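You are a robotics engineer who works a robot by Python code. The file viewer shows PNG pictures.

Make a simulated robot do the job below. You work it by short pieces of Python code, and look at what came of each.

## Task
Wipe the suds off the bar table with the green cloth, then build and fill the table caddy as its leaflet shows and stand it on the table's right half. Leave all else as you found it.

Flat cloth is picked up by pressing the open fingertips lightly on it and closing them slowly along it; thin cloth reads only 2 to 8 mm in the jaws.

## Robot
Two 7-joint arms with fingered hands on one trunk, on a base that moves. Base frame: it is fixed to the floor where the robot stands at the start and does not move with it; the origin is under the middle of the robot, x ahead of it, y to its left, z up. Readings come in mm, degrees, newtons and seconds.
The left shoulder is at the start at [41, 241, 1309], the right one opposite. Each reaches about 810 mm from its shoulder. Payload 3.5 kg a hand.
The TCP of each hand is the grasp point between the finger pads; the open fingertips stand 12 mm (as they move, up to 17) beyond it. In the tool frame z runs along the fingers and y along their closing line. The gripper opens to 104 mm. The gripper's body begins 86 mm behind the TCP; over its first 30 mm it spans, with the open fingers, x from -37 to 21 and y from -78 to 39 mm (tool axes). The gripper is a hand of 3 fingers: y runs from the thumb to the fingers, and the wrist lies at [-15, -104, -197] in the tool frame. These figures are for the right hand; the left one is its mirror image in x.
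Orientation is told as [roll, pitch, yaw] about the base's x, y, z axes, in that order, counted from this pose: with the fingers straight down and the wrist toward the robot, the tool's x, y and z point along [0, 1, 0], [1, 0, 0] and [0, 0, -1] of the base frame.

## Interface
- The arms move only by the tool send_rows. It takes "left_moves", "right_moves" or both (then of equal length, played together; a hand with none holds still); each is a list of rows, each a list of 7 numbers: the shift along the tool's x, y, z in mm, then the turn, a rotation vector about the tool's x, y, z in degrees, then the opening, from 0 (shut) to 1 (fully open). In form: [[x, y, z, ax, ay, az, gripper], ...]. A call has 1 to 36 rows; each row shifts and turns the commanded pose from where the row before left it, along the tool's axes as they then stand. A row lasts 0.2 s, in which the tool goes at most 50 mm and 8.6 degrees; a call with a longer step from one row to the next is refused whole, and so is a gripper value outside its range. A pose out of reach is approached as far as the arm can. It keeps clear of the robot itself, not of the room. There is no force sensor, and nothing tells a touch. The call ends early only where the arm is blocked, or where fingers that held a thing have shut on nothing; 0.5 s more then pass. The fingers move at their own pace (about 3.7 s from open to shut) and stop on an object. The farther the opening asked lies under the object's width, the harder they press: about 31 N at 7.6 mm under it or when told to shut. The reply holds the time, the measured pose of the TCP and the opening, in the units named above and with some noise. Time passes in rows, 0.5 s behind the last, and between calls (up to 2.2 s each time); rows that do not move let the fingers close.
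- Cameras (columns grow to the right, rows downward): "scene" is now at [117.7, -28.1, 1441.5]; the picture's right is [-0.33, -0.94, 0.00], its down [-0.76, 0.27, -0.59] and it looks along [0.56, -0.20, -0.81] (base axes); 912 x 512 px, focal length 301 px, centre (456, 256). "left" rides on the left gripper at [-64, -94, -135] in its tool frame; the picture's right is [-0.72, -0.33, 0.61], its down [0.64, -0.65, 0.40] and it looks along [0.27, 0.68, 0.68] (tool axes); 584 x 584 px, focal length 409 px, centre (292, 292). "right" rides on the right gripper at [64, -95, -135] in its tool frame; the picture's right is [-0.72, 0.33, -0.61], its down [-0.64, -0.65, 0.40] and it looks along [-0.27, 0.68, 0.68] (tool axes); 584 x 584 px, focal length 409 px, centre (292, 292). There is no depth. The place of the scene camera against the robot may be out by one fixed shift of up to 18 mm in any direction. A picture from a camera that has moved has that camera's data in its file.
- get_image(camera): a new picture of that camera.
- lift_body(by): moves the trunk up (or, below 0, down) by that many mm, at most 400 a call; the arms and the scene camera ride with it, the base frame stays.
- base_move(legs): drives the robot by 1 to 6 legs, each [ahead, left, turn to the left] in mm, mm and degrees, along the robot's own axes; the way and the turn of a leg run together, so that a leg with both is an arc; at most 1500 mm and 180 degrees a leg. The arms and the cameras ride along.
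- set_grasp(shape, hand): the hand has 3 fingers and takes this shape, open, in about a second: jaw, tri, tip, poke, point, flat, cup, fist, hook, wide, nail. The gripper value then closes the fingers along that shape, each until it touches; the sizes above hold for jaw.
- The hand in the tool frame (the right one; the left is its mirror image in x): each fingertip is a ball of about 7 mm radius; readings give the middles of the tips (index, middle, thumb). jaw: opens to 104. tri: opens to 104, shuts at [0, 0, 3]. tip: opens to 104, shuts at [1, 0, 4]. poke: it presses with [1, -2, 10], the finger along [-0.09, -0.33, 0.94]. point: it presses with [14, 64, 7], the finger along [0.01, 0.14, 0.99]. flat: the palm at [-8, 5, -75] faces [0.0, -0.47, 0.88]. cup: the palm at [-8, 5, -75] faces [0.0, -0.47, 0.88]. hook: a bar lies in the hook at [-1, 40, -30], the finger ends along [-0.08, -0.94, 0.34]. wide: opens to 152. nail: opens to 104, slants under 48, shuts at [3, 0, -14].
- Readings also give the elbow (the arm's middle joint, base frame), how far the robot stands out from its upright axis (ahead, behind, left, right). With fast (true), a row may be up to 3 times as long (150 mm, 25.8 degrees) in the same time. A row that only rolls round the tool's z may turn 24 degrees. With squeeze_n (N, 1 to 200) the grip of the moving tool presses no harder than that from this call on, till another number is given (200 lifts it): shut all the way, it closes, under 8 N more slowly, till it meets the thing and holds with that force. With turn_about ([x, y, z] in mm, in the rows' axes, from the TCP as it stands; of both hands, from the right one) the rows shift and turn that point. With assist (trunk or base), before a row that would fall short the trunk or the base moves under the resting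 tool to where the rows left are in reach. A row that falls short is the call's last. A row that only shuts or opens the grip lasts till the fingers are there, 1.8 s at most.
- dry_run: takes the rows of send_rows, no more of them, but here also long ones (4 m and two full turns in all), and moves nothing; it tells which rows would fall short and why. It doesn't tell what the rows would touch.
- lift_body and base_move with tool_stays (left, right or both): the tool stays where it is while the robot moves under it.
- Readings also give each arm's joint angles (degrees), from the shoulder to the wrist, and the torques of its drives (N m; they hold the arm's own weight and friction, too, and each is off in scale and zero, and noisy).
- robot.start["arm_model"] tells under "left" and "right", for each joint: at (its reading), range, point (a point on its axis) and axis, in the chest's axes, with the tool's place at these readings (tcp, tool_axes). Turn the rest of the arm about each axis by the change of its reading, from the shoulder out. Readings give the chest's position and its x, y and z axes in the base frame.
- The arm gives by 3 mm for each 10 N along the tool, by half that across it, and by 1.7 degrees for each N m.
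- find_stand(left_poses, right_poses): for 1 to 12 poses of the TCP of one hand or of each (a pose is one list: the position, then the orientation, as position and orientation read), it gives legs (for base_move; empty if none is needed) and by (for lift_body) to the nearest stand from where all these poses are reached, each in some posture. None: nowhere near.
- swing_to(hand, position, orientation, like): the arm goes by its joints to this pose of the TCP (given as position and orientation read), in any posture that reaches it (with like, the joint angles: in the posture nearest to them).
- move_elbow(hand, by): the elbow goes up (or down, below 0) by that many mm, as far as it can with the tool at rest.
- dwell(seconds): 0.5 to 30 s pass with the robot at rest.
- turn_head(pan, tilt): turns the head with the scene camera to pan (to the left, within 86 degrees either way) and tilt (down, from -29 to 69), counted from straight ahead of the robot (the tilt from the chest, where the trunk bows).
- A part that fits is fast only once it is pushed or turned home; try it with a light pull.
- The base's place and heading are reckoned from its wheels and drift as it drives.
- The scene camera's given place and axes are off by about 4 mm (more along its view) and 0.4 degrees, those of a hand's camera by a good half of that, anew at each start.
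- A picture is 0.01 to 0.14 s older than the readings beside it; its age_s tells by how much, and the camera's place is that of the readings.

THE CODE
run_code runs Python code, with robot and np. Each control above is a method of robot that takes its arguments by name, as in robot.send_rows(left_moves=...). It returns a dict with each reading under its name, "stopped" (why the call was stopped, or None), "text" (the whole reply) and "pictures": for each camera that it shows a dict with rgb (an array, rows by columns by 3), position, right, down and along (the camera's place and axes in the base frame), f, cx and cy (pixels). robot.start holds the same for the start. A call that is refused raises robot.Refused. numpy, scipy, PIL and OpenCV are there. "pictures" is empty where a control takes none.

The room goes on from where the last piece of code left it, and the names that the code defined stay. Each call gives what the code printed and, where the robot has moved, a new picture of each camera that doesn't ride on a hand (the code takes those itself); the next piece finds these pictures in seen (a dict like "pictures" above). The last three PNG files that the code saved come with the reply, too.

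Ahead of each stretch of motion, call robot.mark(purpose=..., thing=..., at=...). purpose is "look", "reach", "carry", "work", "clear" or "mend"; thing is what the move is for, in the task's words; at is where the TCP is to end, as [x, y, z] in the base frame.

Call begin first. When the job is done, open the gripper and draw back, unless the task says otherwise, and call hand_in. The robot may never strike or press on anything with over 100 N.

Request:
begin()

```text
The code runs in /workdir/runs/start0.
clock: 0.0
left_position: [553.4, -5.2, 1117.0]
left_orientation: [0.1, 0.0, 0.0]
left_finger_gap: 103.7
left_shape: jaw
left_fingertips: [[-6.4, 58.6, 3.1], [10.7, 59.2, 4.5], [0.4, -58.9, 2.2]]
left_joint angles: [59.3, -5.9, -39.9, 84.6, 7.9, -102.8, 41.5]
left_joint torques: [14.12, -2.37, 3.43, 4.04, -0.38, 0.49, -0.02]
left_elbow: [299.8, 192.1, 1161.4]
right_position: [303.3, -354.5, 984.3]
right_orientation: [0.0, -0.1, 0.0]
right_finger_gap: 103.7
right_shape: jaw
right_fingertips: [[6.5, 58.1, 2.7], [-10.3, 59.4, 4.3], [0.2, -58.9, 1.6]]
right_joint angles: [-33.0, 44.4, 22.9, 142.8, 36.1, -71.1, 24.3]
right_joint torques: [0.85, 6.0, 3.66, 2.86, -0.18, 0.63, 0.06]
right_elbow: [-59.6, -458.7, 1126.9]
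trunk travel left (down, up): [-405.0, 350.0]
robot x, y, heading: [-0.9, 2.4, -0.2]
stands out: [629.0, 240.0, 299.0, 536.0]
chest position: [21.7, -0.5, 1309.3]
chest axes: [[0.9982, 0.0, -0.0592], [0.0, 1.0, 0.0], [0.0592, 0.0, 0.9982]]
head pan, tilt: [-19.3, 53.6]
at 0 s; pictures: scene
```

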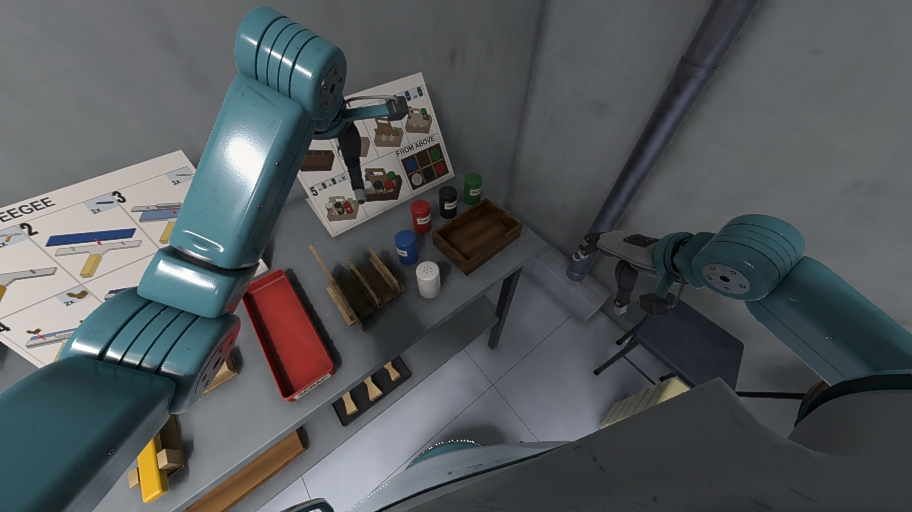

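```python
from PIL import Image
import json
def save(p,name,scale=1,crop=None):
    im=Image.fromarray(p['rgb'])
    if crop: im=im.crop(crop)
    if scale!=1: im=im.resize((int(im.width*scale),int(im.height*scale)),Image.LANCZOS)
    im.save(name)
print(robot.start.keys())
print(robot.start['arm_model'])
for c in ['left','right']:
    r=robot.get_image(camera=c)
    p=r['pictures'][c]
    print({k:v for k,v in p.items() if k!='rgb'})
    save(p,c+'.png',1.5)
r=robot.get_image(camera='scene');p=r['pictures']['scene'];s0=p
print({k:v for k,v in p.items() if k!='rgb'})
save(p,'s.png',2)
print([m for m in dir(robot) if not m.startswith('_')])
```

```text
dict_keys(['stopped', 'text', 'clock', 'left_position', 'left_orientation', 'left_finger_gap', 'left_shape', 'left_fingertips', 'left_joint angles', 'left_joint torques', 'left_elbow', 'right_position', 'right_orientation', 'right_finger_gap', 'right_shape', 'right_fingertips', 'right_joint angles', 'right_joint torques', 'right_elbow', 'trunk travel left (down, up)', 'robot x, y, heading', 'stands out', 'chest position', 'chest axes', 'head pan, tilt', 'pictures', 'arm_model'])
{'left': {'at': [59.32, -5.9, -39.94, 84.6, 7.86, -102.83, 41.46], 'range': [[-66.0, 170.0], [-23.0, 147.0], [-147.0, 147.0], [2.0, 144.0], [-164.0, 164.0], [-115.0, 115.0], [-172.0, 172.0]], 'point': [[20.0, 173.5, 0.0], [20.0, 240.5, 0.0], [97.4, 231.2, -45.9], [287.6, 191.1, -133.2], [348.0, 132.4, -92.3], [426.3, 10.2, 29.2], [461.9, 10.3, -12.7]], 'axis': [[0.0, -1.0, 0.0], [0.5103, 0.0, 0.86], [-0.8554, 0.1029, 0.5076], [-0.3954, -0.7626, -0.5119], [-0.4134, 0.6454, -0.6423], [-0.5039, -0.7497, -0.429], [-0.6476, -0.0007, 0.762]], 'slides': [False, False, False, False, False, False, False], 'tcp': [542.1, -4.7, -161.5], 'tool_axes': [[-0.0007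, 1.0, 0.0004], [0.9983, 0.0007, 0.0586], [0.0586, 0.0004, -0.9983]]}, 'right': {'at': [-33.01, 44.42, 22.9, 142.84, 36.07, -71.12, 24.28], 'range': [[-66.0, 170.0], [-23.0, 147.0], [-147.0, 147.0], [2.0, 144.0], [-164.0, 164.0], [-115.0, 115.0], [-172.0, 172.0]], 'point': [[20.0, -173.5, 0.0], [20.0, -240.5, 0.0], [-15.2, -303.9, -54.2], [-70.9, -459.6, -188.5], [20.6, -443.4, -177.3], [184.6, -369.5, -118.2], [220.3, -369.5, -160.1]], 'axis': [[0.0, -1.0, 0.0], [-0.8386, 0.0, 0.5447], [-0.3891, -0.6999, -0.599], [0.025, -0.658, 0.7526], [0.8663, 0.39, 0.3122], [0.3139, -0.9111, 0.267], [0.6479, 0.0, -0.7617]], 'slides': [False, False, False, False, False, False, False], 'tcp': [300.5, -354.5, -309.0], 'tool_axes': [[-0.0008, 1.0, -0.0007], [0.9983, 0.0009, 0.0591], [0.0591, -0.0006, -0.9983]]}}
{'position': array([ 457.5,  -67.9, 1252.1]), 'right': array([-0.3267, -0.719 , -0.6133]), 'down': array([-0.6535,  0.6408, -0.403 ]), 'along': array([ 0.6827,  0.2691, -0.6792]), 'f': 408.8, 'cx': 292.0, 'cy': 292.0, 'age_s': 0.042}
{'position': array([ 209.2, -290.1, 1118.9]), 'right': array([ 0.3278, -0.7187,  0.6132]), 'down': array([-0.6517, -0.6419, -0.404 ]), 'along': array([ 0.684 , -0.2673, -0.6788]), 'f': 408.8, 'cx': 292.0, 'cy': 292.0, 'age_s': 0.038}
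{'position': array([ 117.7,  -28.1, 1441.5]), 'right': array([-0.3308, -0.9437,  0.    ]), 'down': array([-0.7597,  0.2663, -0.5932]), 'along': array([ 0.5598, -0.1962, -0.805 ]), 'f': 300.6, 'cx': 456.0, 'cy': 256.0, 'age_s': 0.053}
['Refused', 'start']
at 0 s; pictures: left.png, right.png, s.png
```

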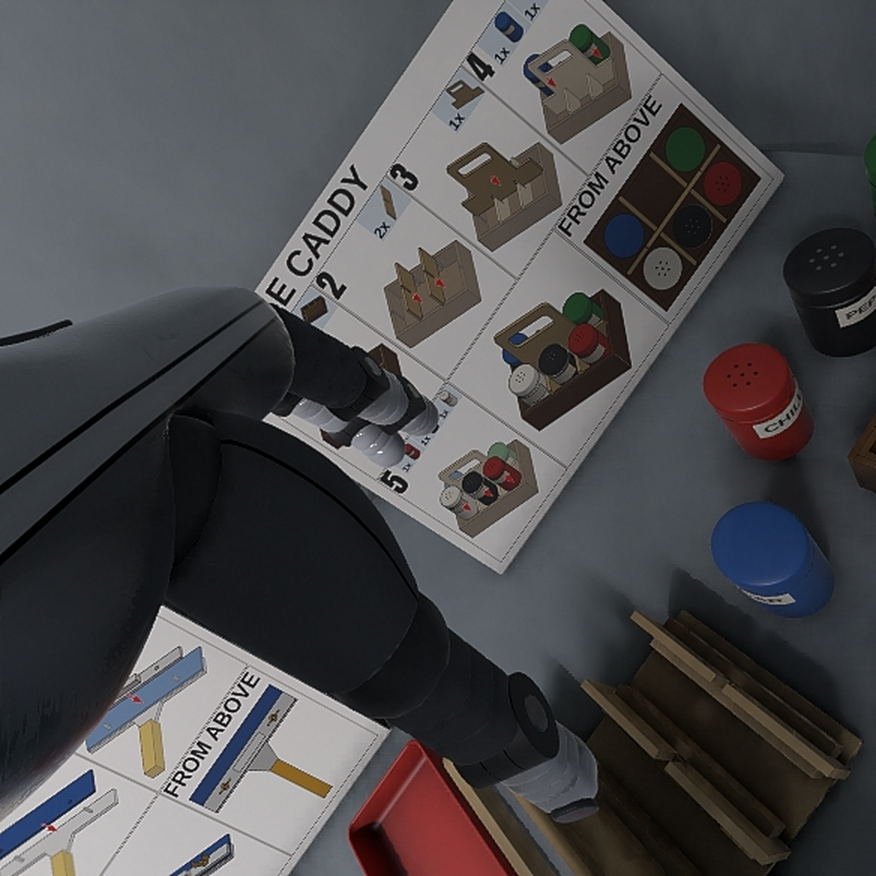

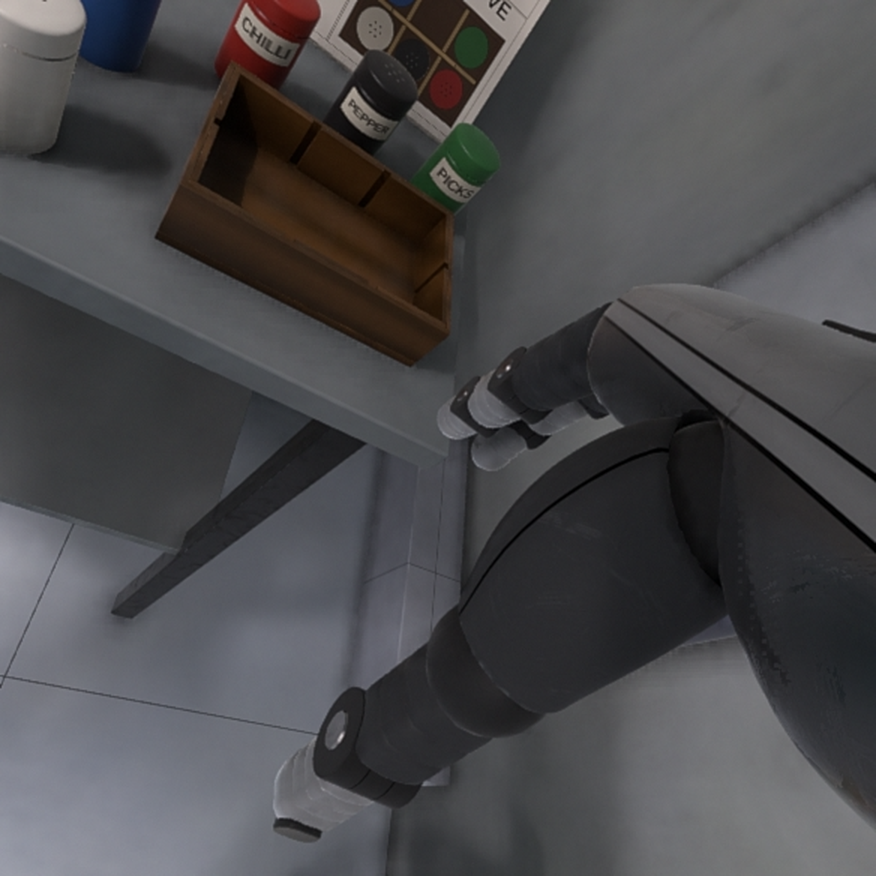

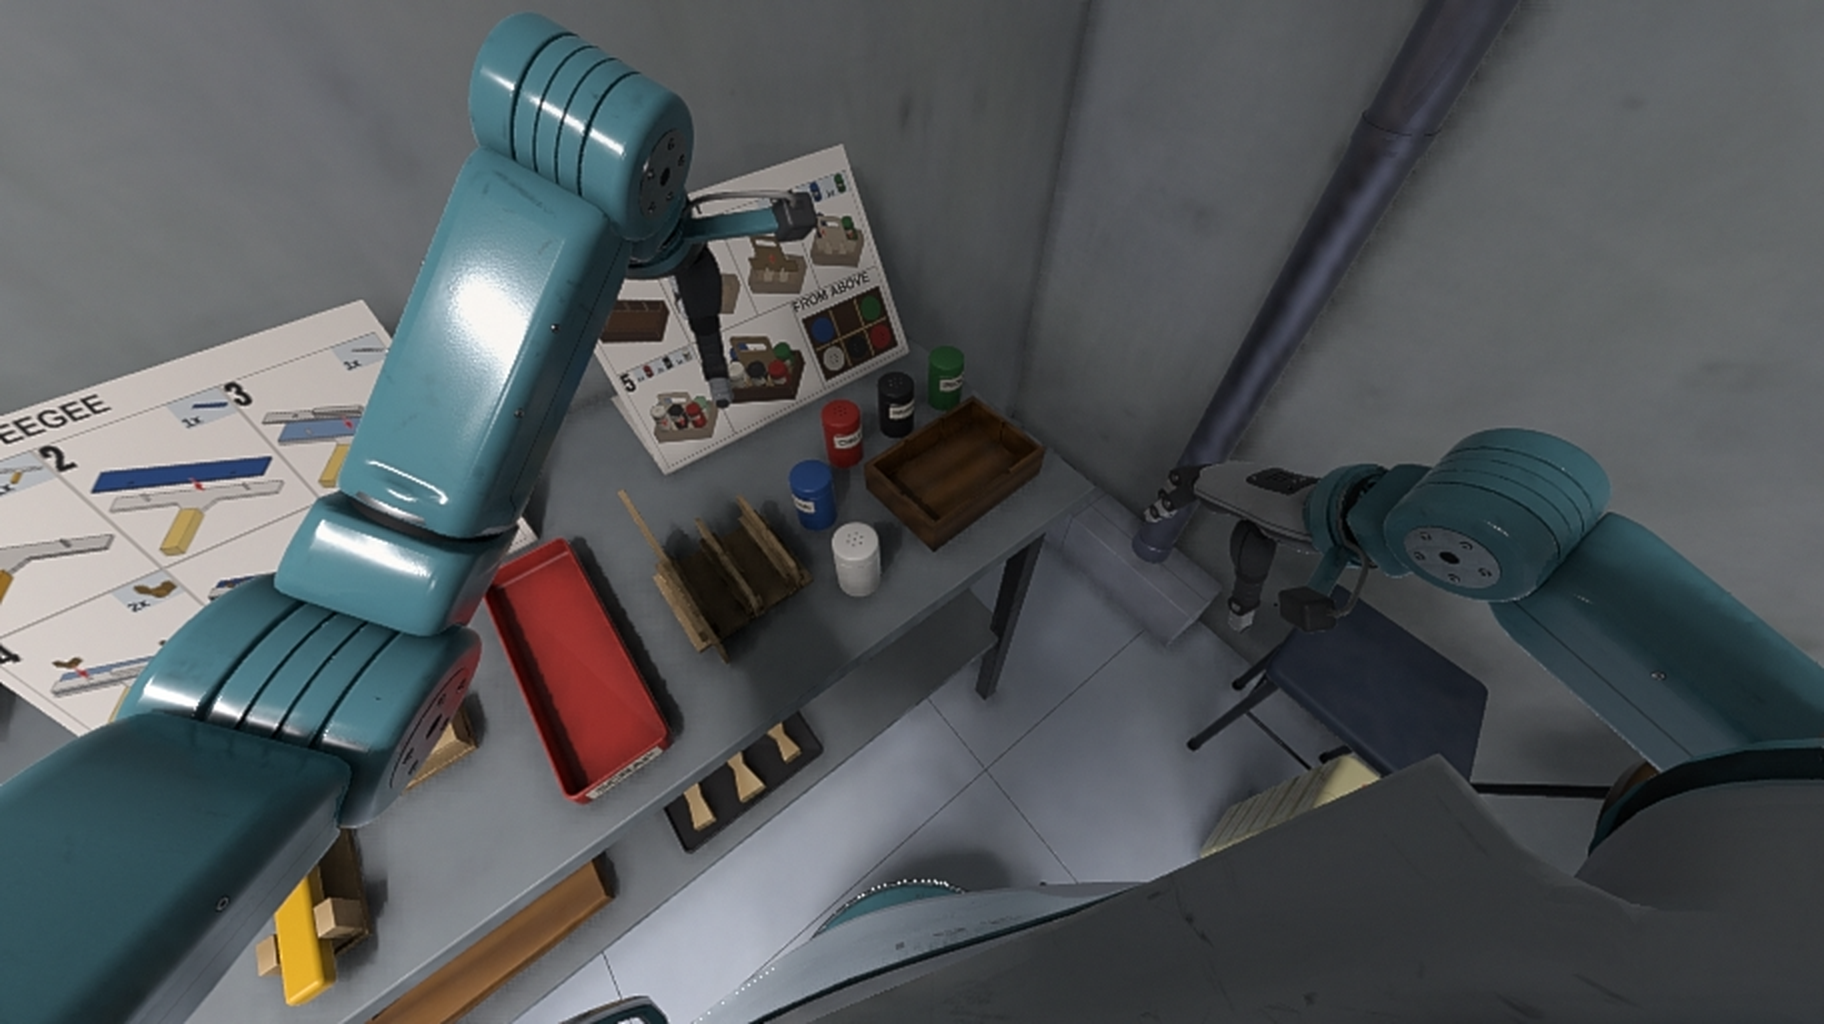

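```python
l0=robot.get_image(camera='left')['pictures']['left']
r0=robot.get_image(camera='right')['pictures']['right']
robot.mark(purpose='look',thing='bar table and green cloth',at=[553,-5,1117])
r=robot.turn_head(pan=75,tilt=30)
print(r['text'])
s1=robot.get_image(camera='scene')['pictures']['scene']
save(s1,'s.png',2)
```

```text
clock: 2.1
left_position: [553.4, -5.2, 1117.0]
left_orientation: [0.1, 0.0, 0.0]
left_finger_gap: 103.7
left_shape: jaw
left_fingertips: [[-6.4, 58.6, 3.1], [10.7, 59.2, 4.5], [0.4, -58.9, 2.2]]
left_joint angles: [59.3, -5.9, -39.9, 84.6, 7.9, -102.8, 41.5]
left_joint torques: [14.12, -2.35, 3.52, 4.15, -0.37, 0.5, 0.0]
left_elbow: [299.8, 192.1, 1161.4]
right_position: [303.3, -354.5, 984.3]
right_orientation: [0.0, -0.1, 0.0]
right_finger_gap: 103.7
right_shape: jaw
right_fingertips: [[6.5, 58.1, 2.7], [-10.3, 59.4, 4.3], [0.2, -58.9, 1.6]]
right_joint angles: [-33.0, 44.4, 22.9, 142.8, 36.1, -71.1, 24.3]
right_joint torques: [0.9, 6.19, 3.55, 2.88, -0.13, 0.6, 0.1]
right_elbow: [-59.6, -458.7, 1126.9]
trunk travel left (down, up): [-405.0, 350.0]
robot x, y, heading: [-0.9, 2.4, -0.2]
stands out: [629.0, 240.0, 299.0, 536.0]
chest position: [21.7, -0.5, 1309.3]
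chest axes: [[0.9982, 0.0, -0.0592], [0.0, 1.0, 0.0], [0.0592, 0.0, 0.9982]]
head pan, tilt: [75.0, 30.0]
at 2 s; pictures: scene, s.png
```

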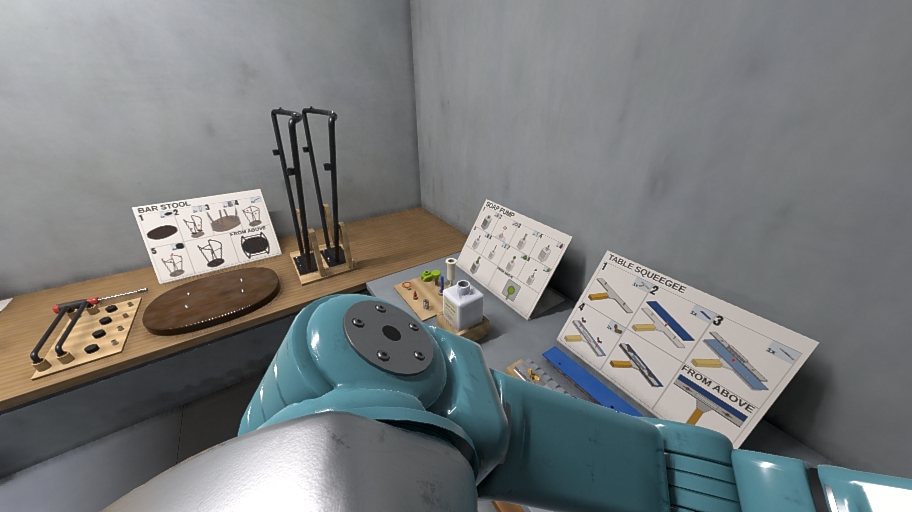

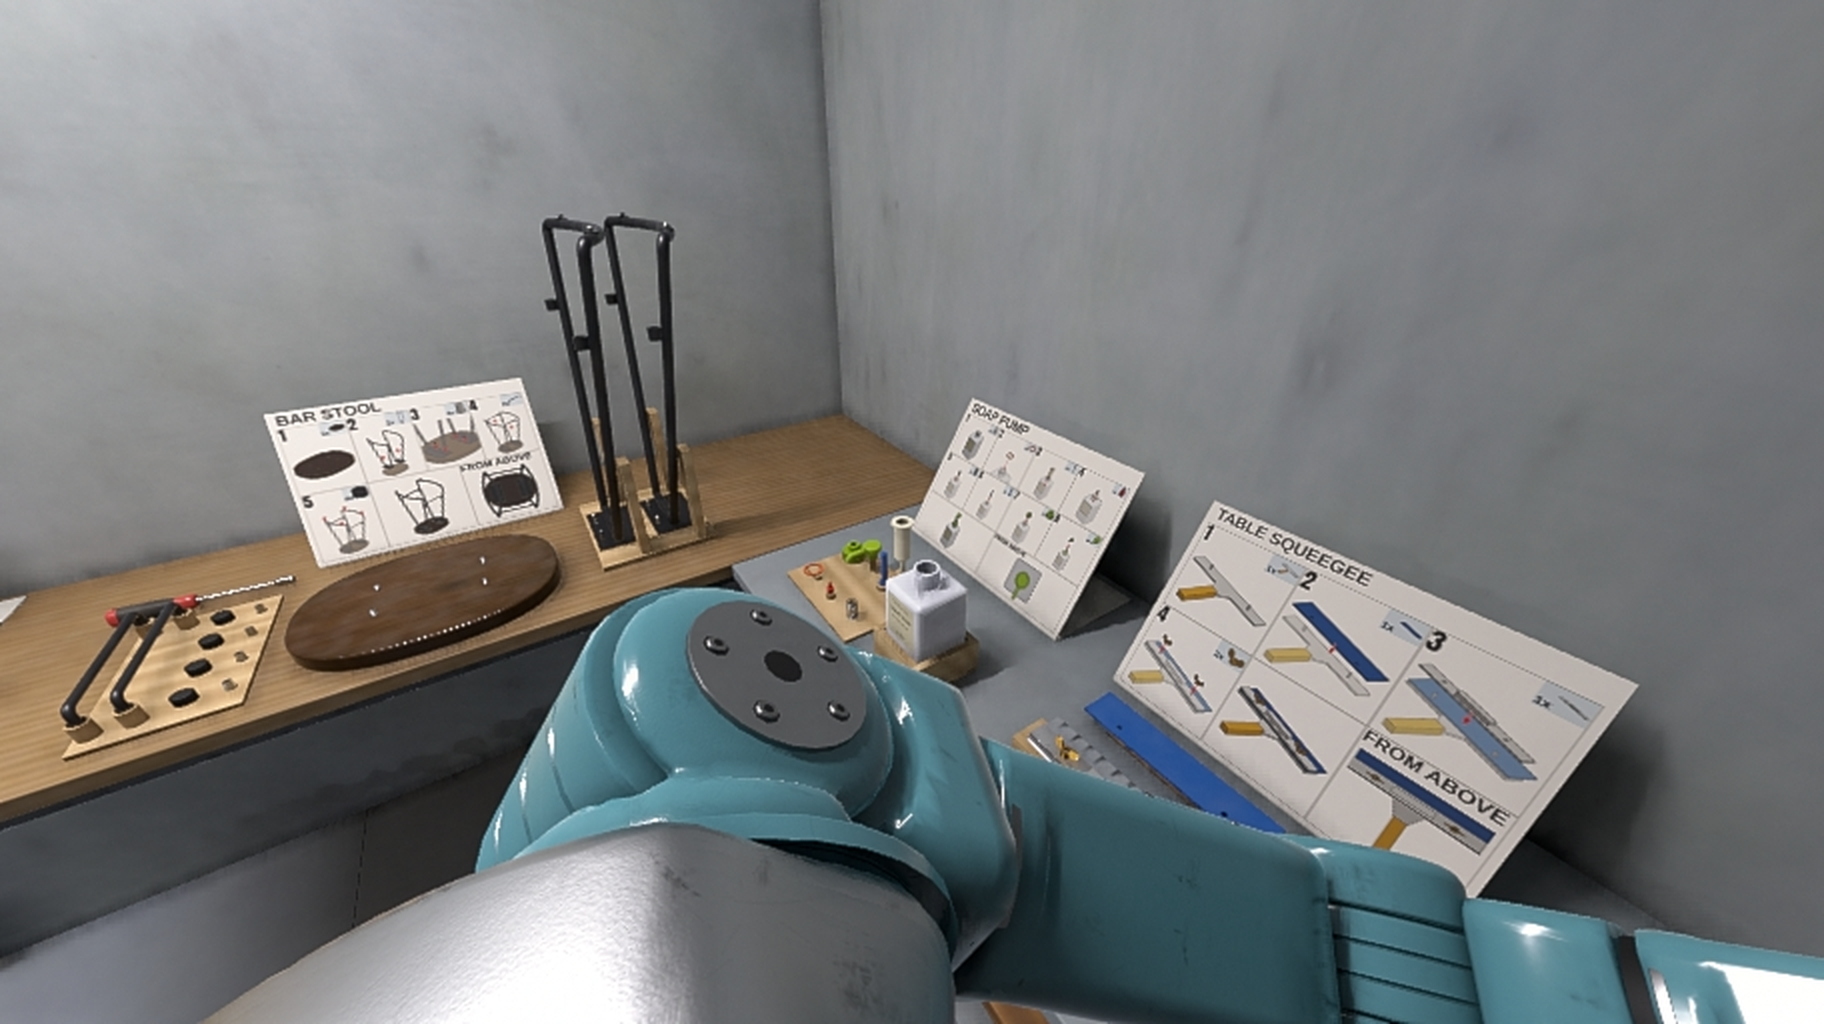

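```python
r=robot.turn_head(pan=-86,tilt=30)
s2=robot.get_image(camera='scene')['pictures']['scene']
save(s2,'s.png',2)
for s in (s1,s2): print({k:v for k,v in s.items() if k!='rgb'})
```

```text
{'position': array([  65.3,  103.5, 1481.7]), 'right': array([ 0.9658, -0.2592,  0.    ]), 'down': array([-0.1294, -0.4822, -0.8664]), 'along': array([ 0.2246,  0.8368, -0.4993]), 'f': 300.6, 'cx': 456.0, 'cy': 256.0, 'age_s': 0.025}
{'position': array([  45.1, -106.8, 1481.7]), 'right': array([-0.9975, -0.0706,  0.    ]), 'down': array([-0.0352,  0.498 , -0.8665]), 'along': array([ 0.0612, -0.8643, -0.4992]), 'f': 300.6, 'cx': 456.0, 'cy': 256.0, 'age_s': 0.036}
at 5 s; pictures: scene, s.png
```

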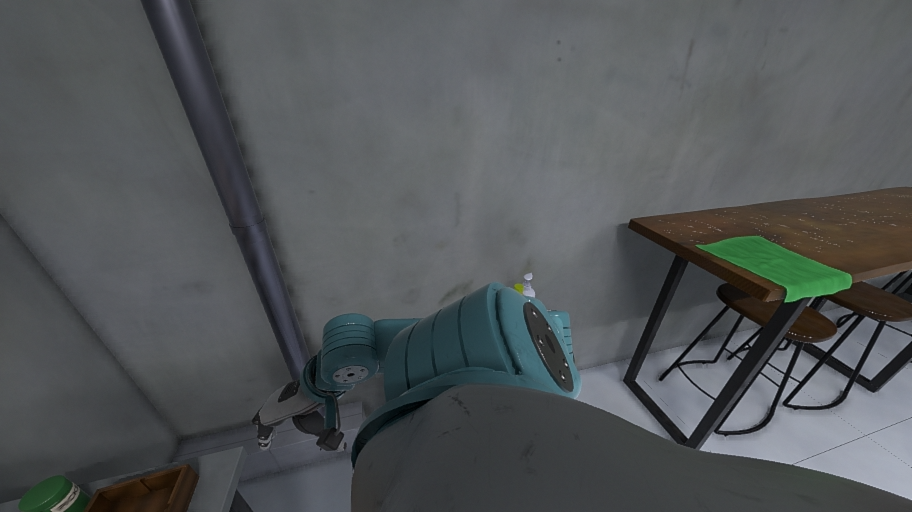

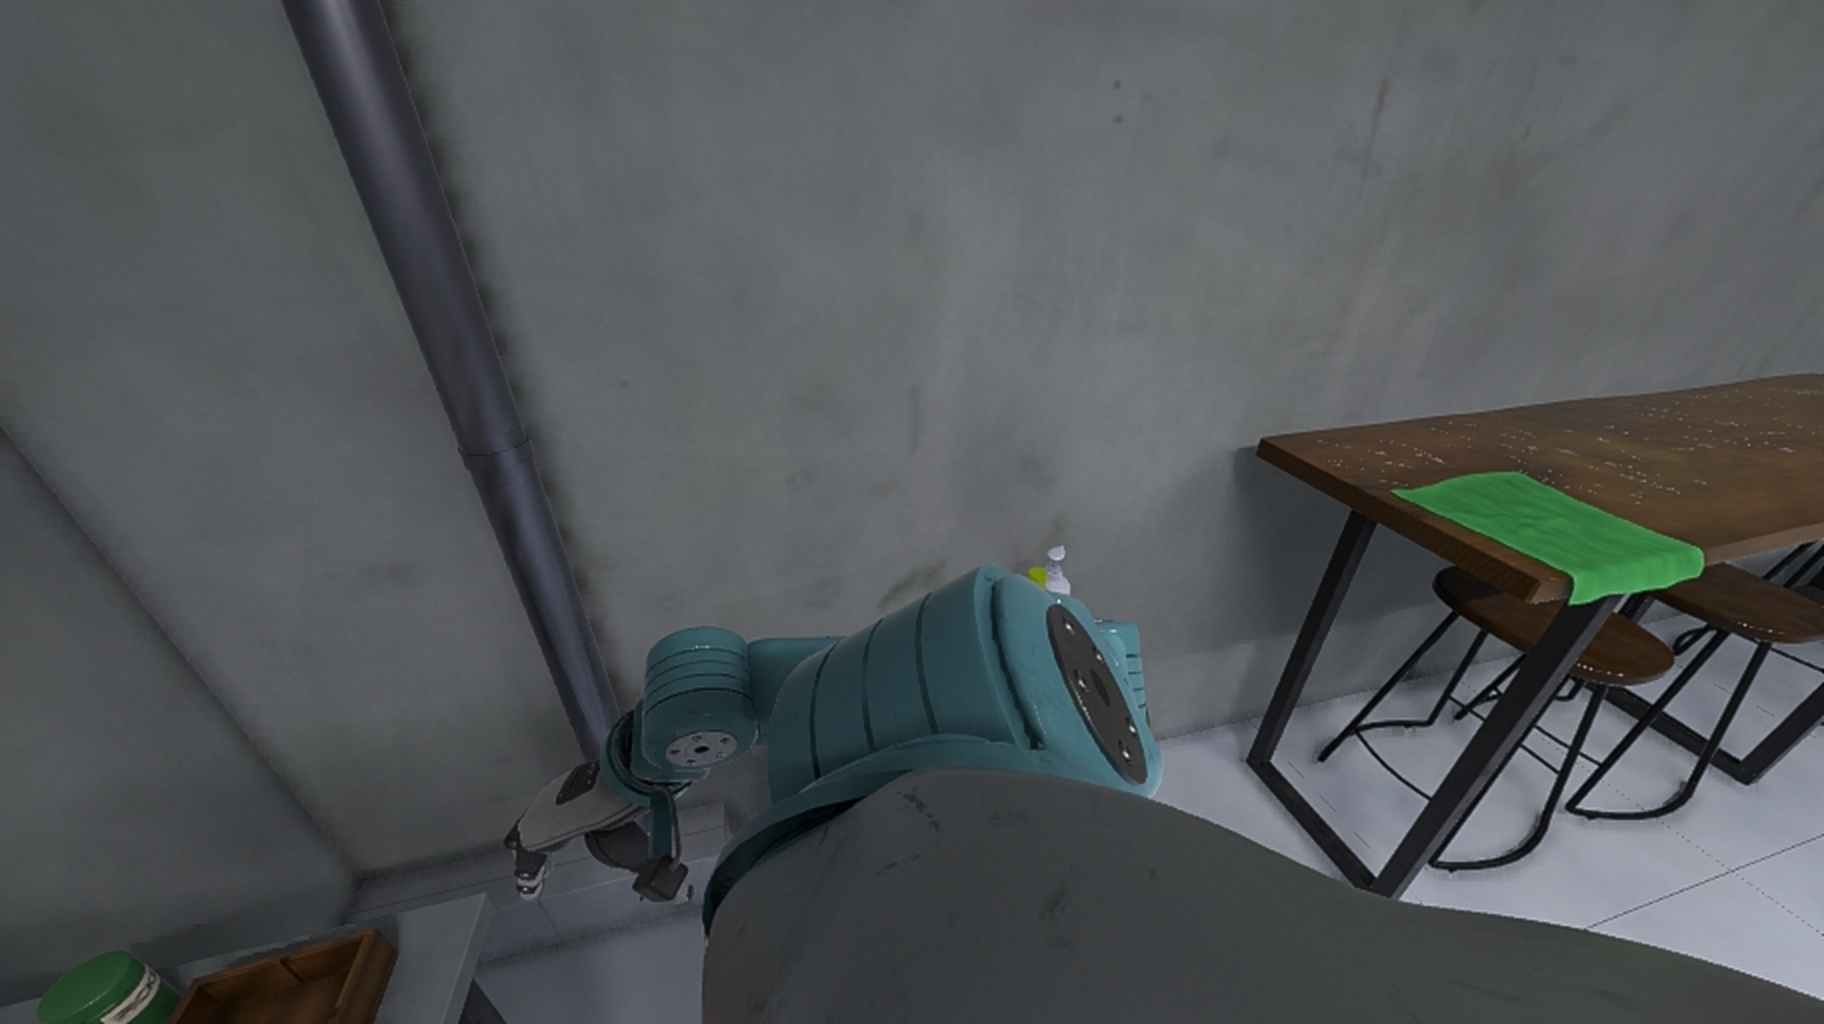

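```python
def ray(p,u,v):
    d=np.array(p['along'])+np.array(p['right'])*(u-p['cx'])/p['f']+np.array(p['down'])*(v-p['cy'])/p['f']
    return np.array(p['position'],float),d/np.linalg.norm(d)
def hit(p,u,v,z):
    o,d=ray(p,u,v); return o+d*(z-o[2])/d[2]
def hitax(p,u,v,ax,val):
    o,d=ray(p,u,v); return o+d*(val-o[ax])/d[ax]
def proj(p,X):
    d=np.array(X,float)-p['position']
    z=d@p['along']
    return np.stack([p['cx']+p['f']*(d@p['right'])/z,p['cy']+p['f']*(d@p['down'])/z],-1)
def tri(*obs):
    A=np.zeros((3,3));b=np.zeros(3);R=[]
    for p,u,v in obs:
        o,d=ray(p,u,v);M=np.eye(3)-np.outer(d,d);A+=M;b+=M@o;R.append((o,M))
    X=np.linalg.solve(A,b)
    return X.round(1),[round(float(np.linalg.norm(M@(X-o))),1) for o,M in R]
np.set_printoptions(precision=1,suppress=True)
print('legs',hit(s2,626,381,0),hit(s2,690,447,0),hit(s2,873,392,0))
print('wall floor',hit(s2,585,369,0),hit(s2,180,437,0))
for z in (900,950,1000,1050):
    print(z,[hit(s2,u,v,z) for u,v in [(630,219),(770,291),(912,261),(905,187),(697,246),(760,236),(851,275),(786,289)]])
print('bench corner',tri((s0,551,245),(r0,447/1.5,457/1.5),(s2,244,447)))
print('box',tri((s0,467,262),(r0,186/1.5,180/1.5)),tri((s0,522,225),(r0,449/1.5,331/1.5),(s2,188,465)))
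print('stool feet',hit(s0,596,372,0),hit(s0,618,342,0),hit(s0,662,379,0),'pipe',hit(s0,577,275,0),'bench leg',hit(s0,492,349,0))
for z in (300,450):print(z,[hit(s0,u,v,z) for u,v in [(633,335),(675,295),(743,345),(678,377),(602,426)]])
print('left bench',[hit(s1,u,v,850) for u,v in [(0,402),(367,283),(421,207)]])
save(s2,'s.png',5,(610,170,912,400))
save(s0,'s0.png',5,(560,260,800,450))
```

```text
legs [ -847.1 -1308.6     0. ] [-996.1 -957.7    0. ] [-2180.2 -1332.      0. ]
wall floor [ -637.6 -1377.4     0. ] [1432.4 -831.9    0. ]
900 [array([ -713.4, -1539. ,   900. ]), array([-909.6, -959.9,  900. ]), array([-1600. , -1197.6,   900. ]), array([-2706.8, -2206.7,   900. ]), array([ -866.8, -1266.1,   900. ]), array([-1200.2, -1383.1,   900. ]), array([-1269.3, -1078.7,   900. ]), array([-970.6, -975.1,  900. ])]
950 [array([ -648.2, -1415.9,   950. ]), array([-827.5, -886.6,  950. ]), array([-1458.6, -1103.8,   950. ]), array([-2470.3, -2026.2,   950. ]), array([ -788.4, -1166.5,   950. ]), array([-1093.1, -1273.4,   950. ]), array([-1156.4,  -995.2,   950. ]), array([-883.3, -900.5,  950. ])]
1000 [array([ -583. , -1292.8,  1000. ]), array([-745.5, -813.2, 1000. ]), array([-1317.2, -1010.1,  1000. ]), array([-2233.7, -1845.7,  1000. ]), array([ -710. , -1066.8,  1000. ]), array([ -986.1, -1163.7,  1000. ]), array([-1043.4,  -911.6,  1000. ]), array([-796. , -825.8, 1000. ])]
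1050 [array([ -517.8, -1169.7,  1050. ]), array([-663.4, -739.9, 1050. ]), array([-1175.8,  -916.3,  1050. ]), array([-1997.2, -1665.2,  1050. ]), array([-631.6, -967.2, 1050. ]), array([ -879.1, -1054. ,  1050. ]), array([-930.4, -828.1, 1050. ]), array([-708.7, -751.2, 1050. ])]
bench corner (array([ 496.3, -416.8,  832.2]), [4.5, 4.4, 7.4])
box (array([ 496.2, -187.9,  856.8]), [2.5, 2.5]) (array([ 564.5, -364.9,  857.4]), [3.0, 2.2, 4.3])
stool feet [ 274.6 -771.1    0. ] [ 360.5 -957.7    0. ] [  148.3 -1037.9     0. ] pipe [ 765.5 -984.9    0. ] bench leg [ 533.5 -358.9    0. ]
300 [array([ 314.1, -838.1,  300. ]), array([  402.7, -1127.2,   300. ]), array([  139.9, -1213.5,   300. ]), array([ 128.3, -887.6,  300. ]), array([  87.2, -532.5,  300. ])]
450 [array([ 288.3, -731.7,  450. ]), array([ 365.3, -982.7,  450. ]), array([  136.9, -1057.7,   450. ]), array([ 126.9, -774.7,  450. ]), array([  91.2, -466.2,  450. ])]
left bench [array([-829.5,  787.2,  850. ]), array([ -14.6, 1056. ,  850. ]), array([ 300.4, 1771.7,  850. ])]
at 5 s; pictures: s.png, s0.png
```

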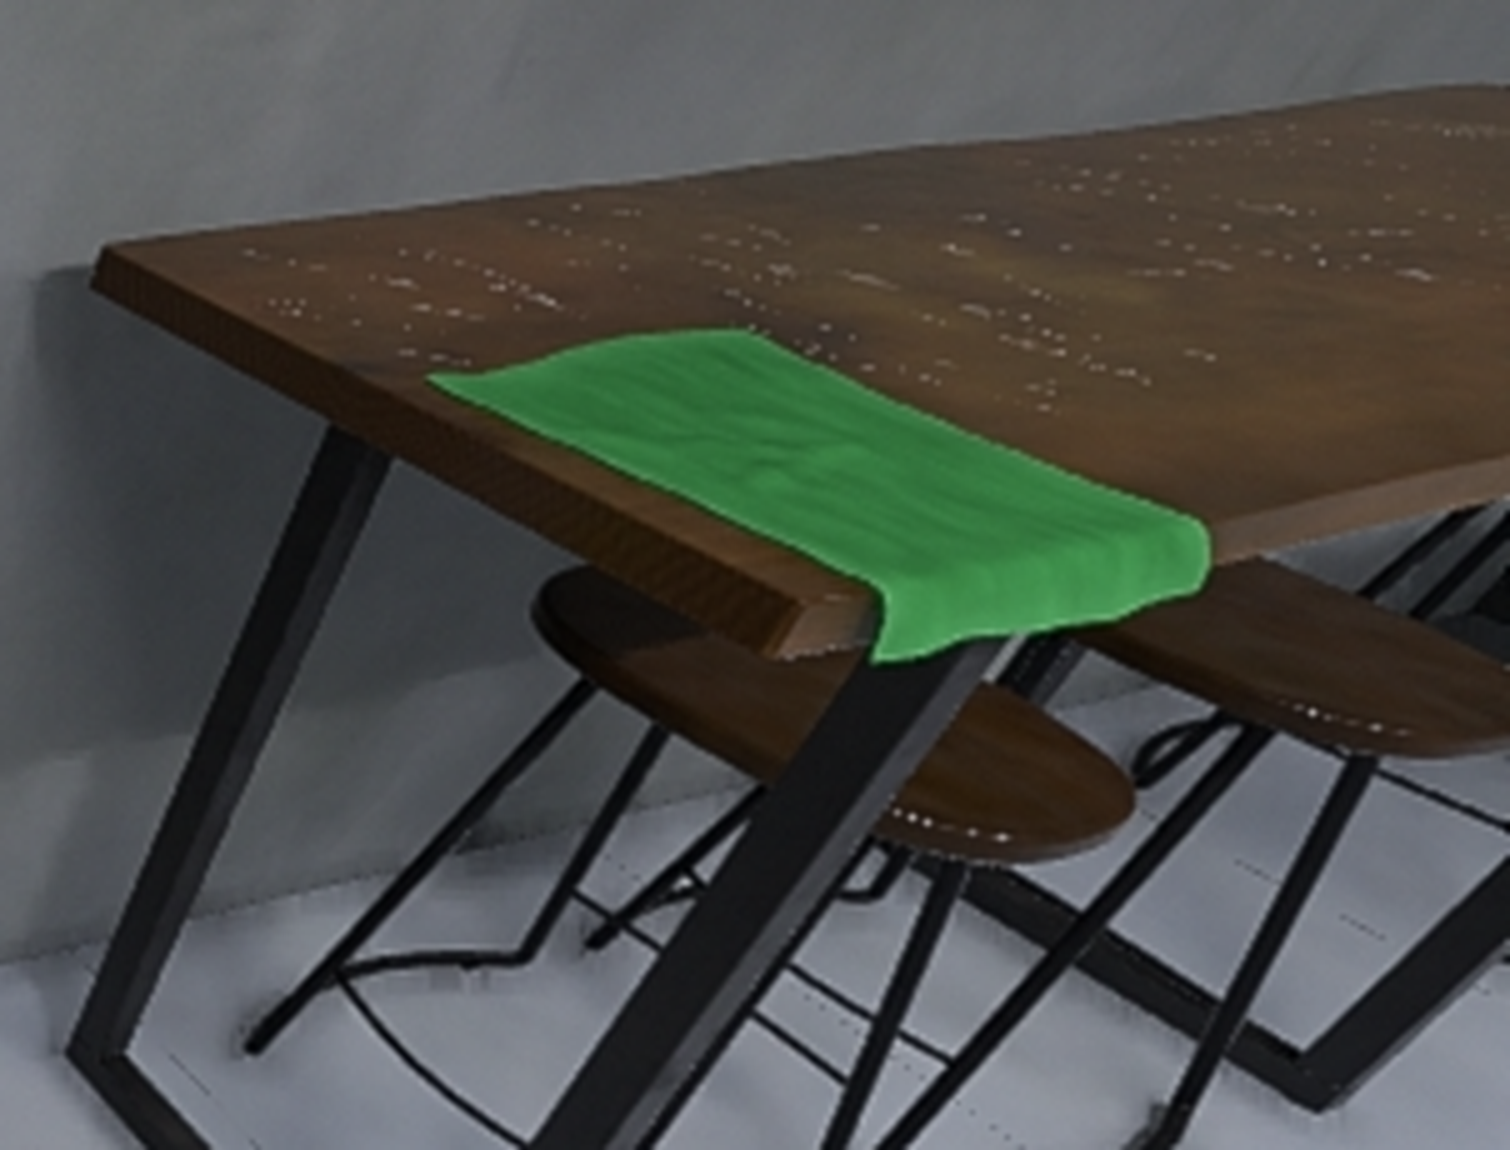

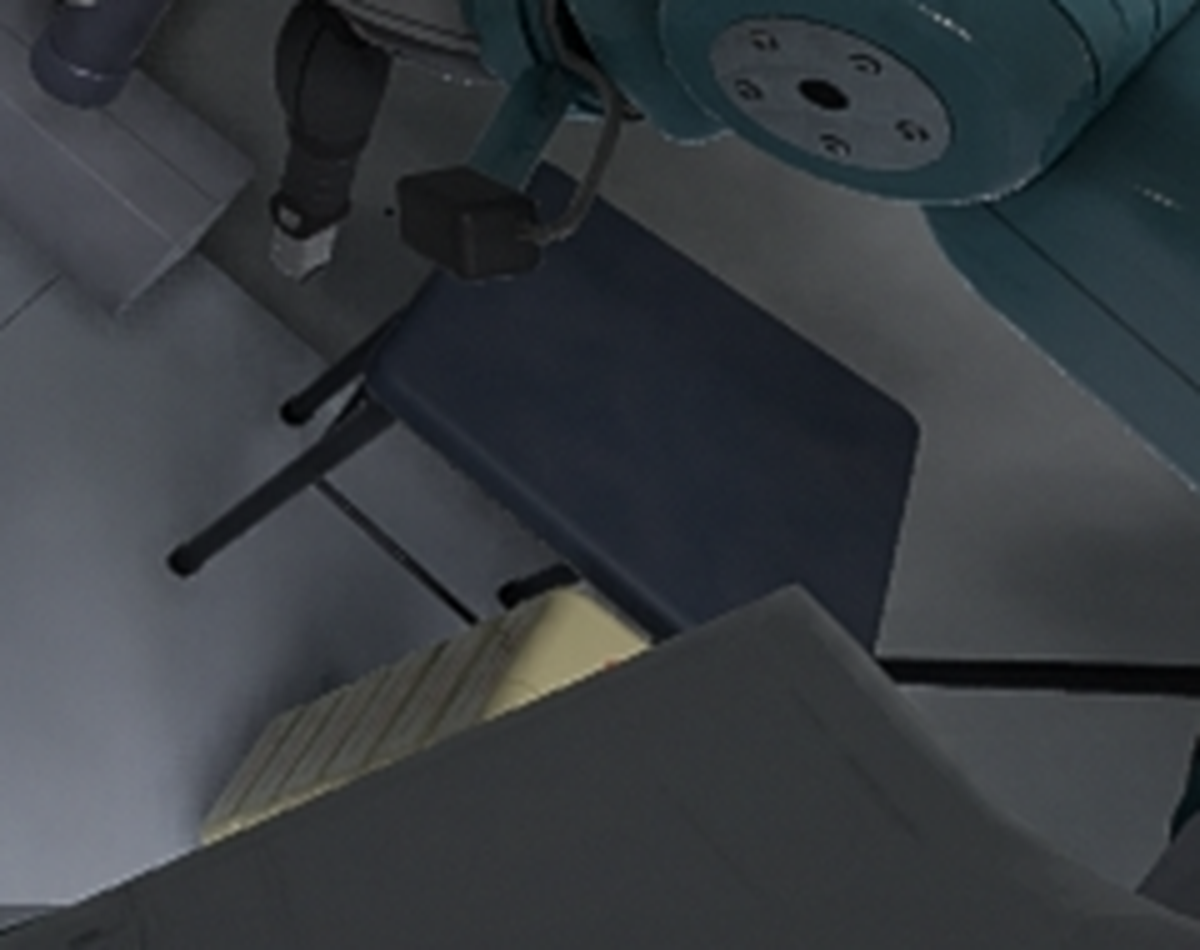

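```python
def brief(r,keys=('clock','stopped','left_position','left_orientation','left_finger_gap','right_position','right_orientation','right_finger_gap','robot x, y, heading','chest position','stands out')):
    for k in keys: print(k,r.get(k))
robot.mark(purpose='reach',thing='green cloth',at=[-950,-1000,1100])
r=robot.lift_body(by=150);print(r['stopped'])
r=robot.base_move(legs=[[-120,-60,-72]]);brief(r)
s3=robot.get_image(camera='scene')['pictures']['scene']
save(s3,'s.png',2)
```

```text
None
clock 10.7
stopped None
left_position [47.5, -503.8, 1267.0]
left_orientation [0.1, 0.0, -71.1]
left_finger_gap 103.7
right_position [-364.2, -380.9, 1133.9]
right_orientation [0.1, 0.1, -71.0]
right_finger_gap 103.8
robot x, y, heading [-123.3, 19.1, -71.2]
chest position [-126.6, 15.9, 1460.8]
stands out [629.0, 240.0, 303.0, 528.0]
at 11 s; pictures: scene, s.png
```

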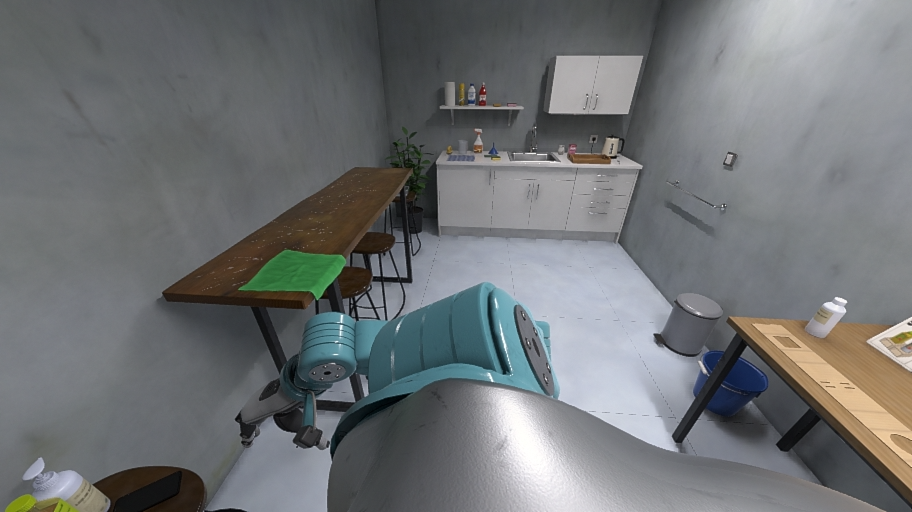

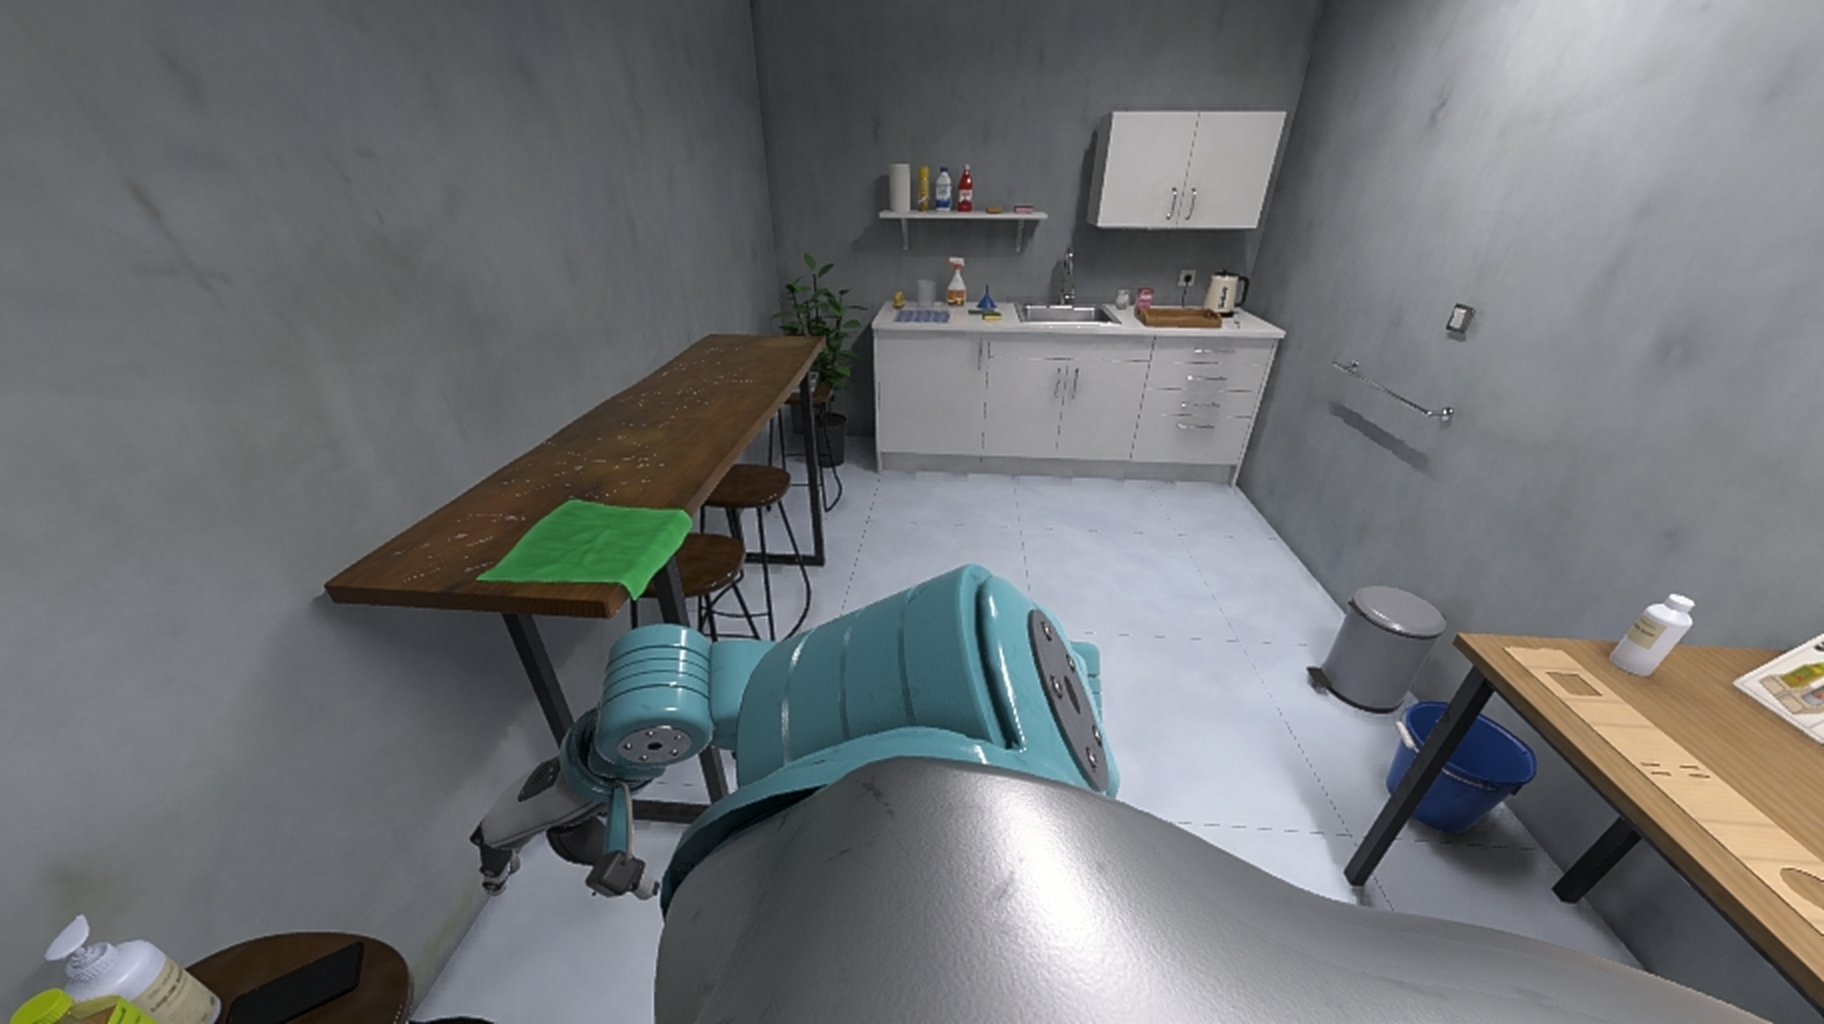

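```python
import cv2
print(tri((s2,631,219),(s3,163,292.5)),tri((s2,696,245.5),(s3,239,289.5)),tri((s2,760,236),(s3,287,250)),tri((s2,770,291),(s3,305,301)))
TH=np.radians(18);EX=np.array([np.cos(TH),np.sin(TH),0]);EY=np.array([-np.sin(TH),np.cos(TH),0]);EZ=np.array([0,0,1.])
def uv(X): X=np.array(X,float);return np.stack([X@EX,X@EY,X[...,2]],-1)
def W(u,v,z): return EX*u+EY*v+EZ*z
def ortho(p,O,ax,ay,w,h,res=1.0):
    # picture with origin O, columns along ax, rows along ay
    X,Y=np.meshgrid(np.arange(0,w,res),np.arange(0,h,res))
    P=np.array(O)+X[...,None]*ax+Y[...,None]*ay
    q=proj(p,P).astype(np.float32)
    return cv2.remap(p['rgb'],q[...,0],q[...,1],cv2.INTER_CUBIC)
zt=985
a=ortho(s2,W(-900,-1200,zt),-EX,EY,1900,750);b=ortho(s3,W(-900,-1200,zt),-EX,EY,1900,750)
Image.fromarray(np.vstack([a,b])).save('o.png')
save(s3,'s.png',6,(150,150,440,330))
```

```text
(array([ -608.7, -1334.3,   983.8]), [0.6, 0.6]) (array([ -717.5, -1082.5,   995.1]), [1.1, 1.1]) (array([-1001.6, -1178.7,   992.2]), [1.0, 1.0]) (array([-771.4, -834.7,  983.1]), [2.0, 2.0])
at 11 s; pictures: o.png, s.png
```

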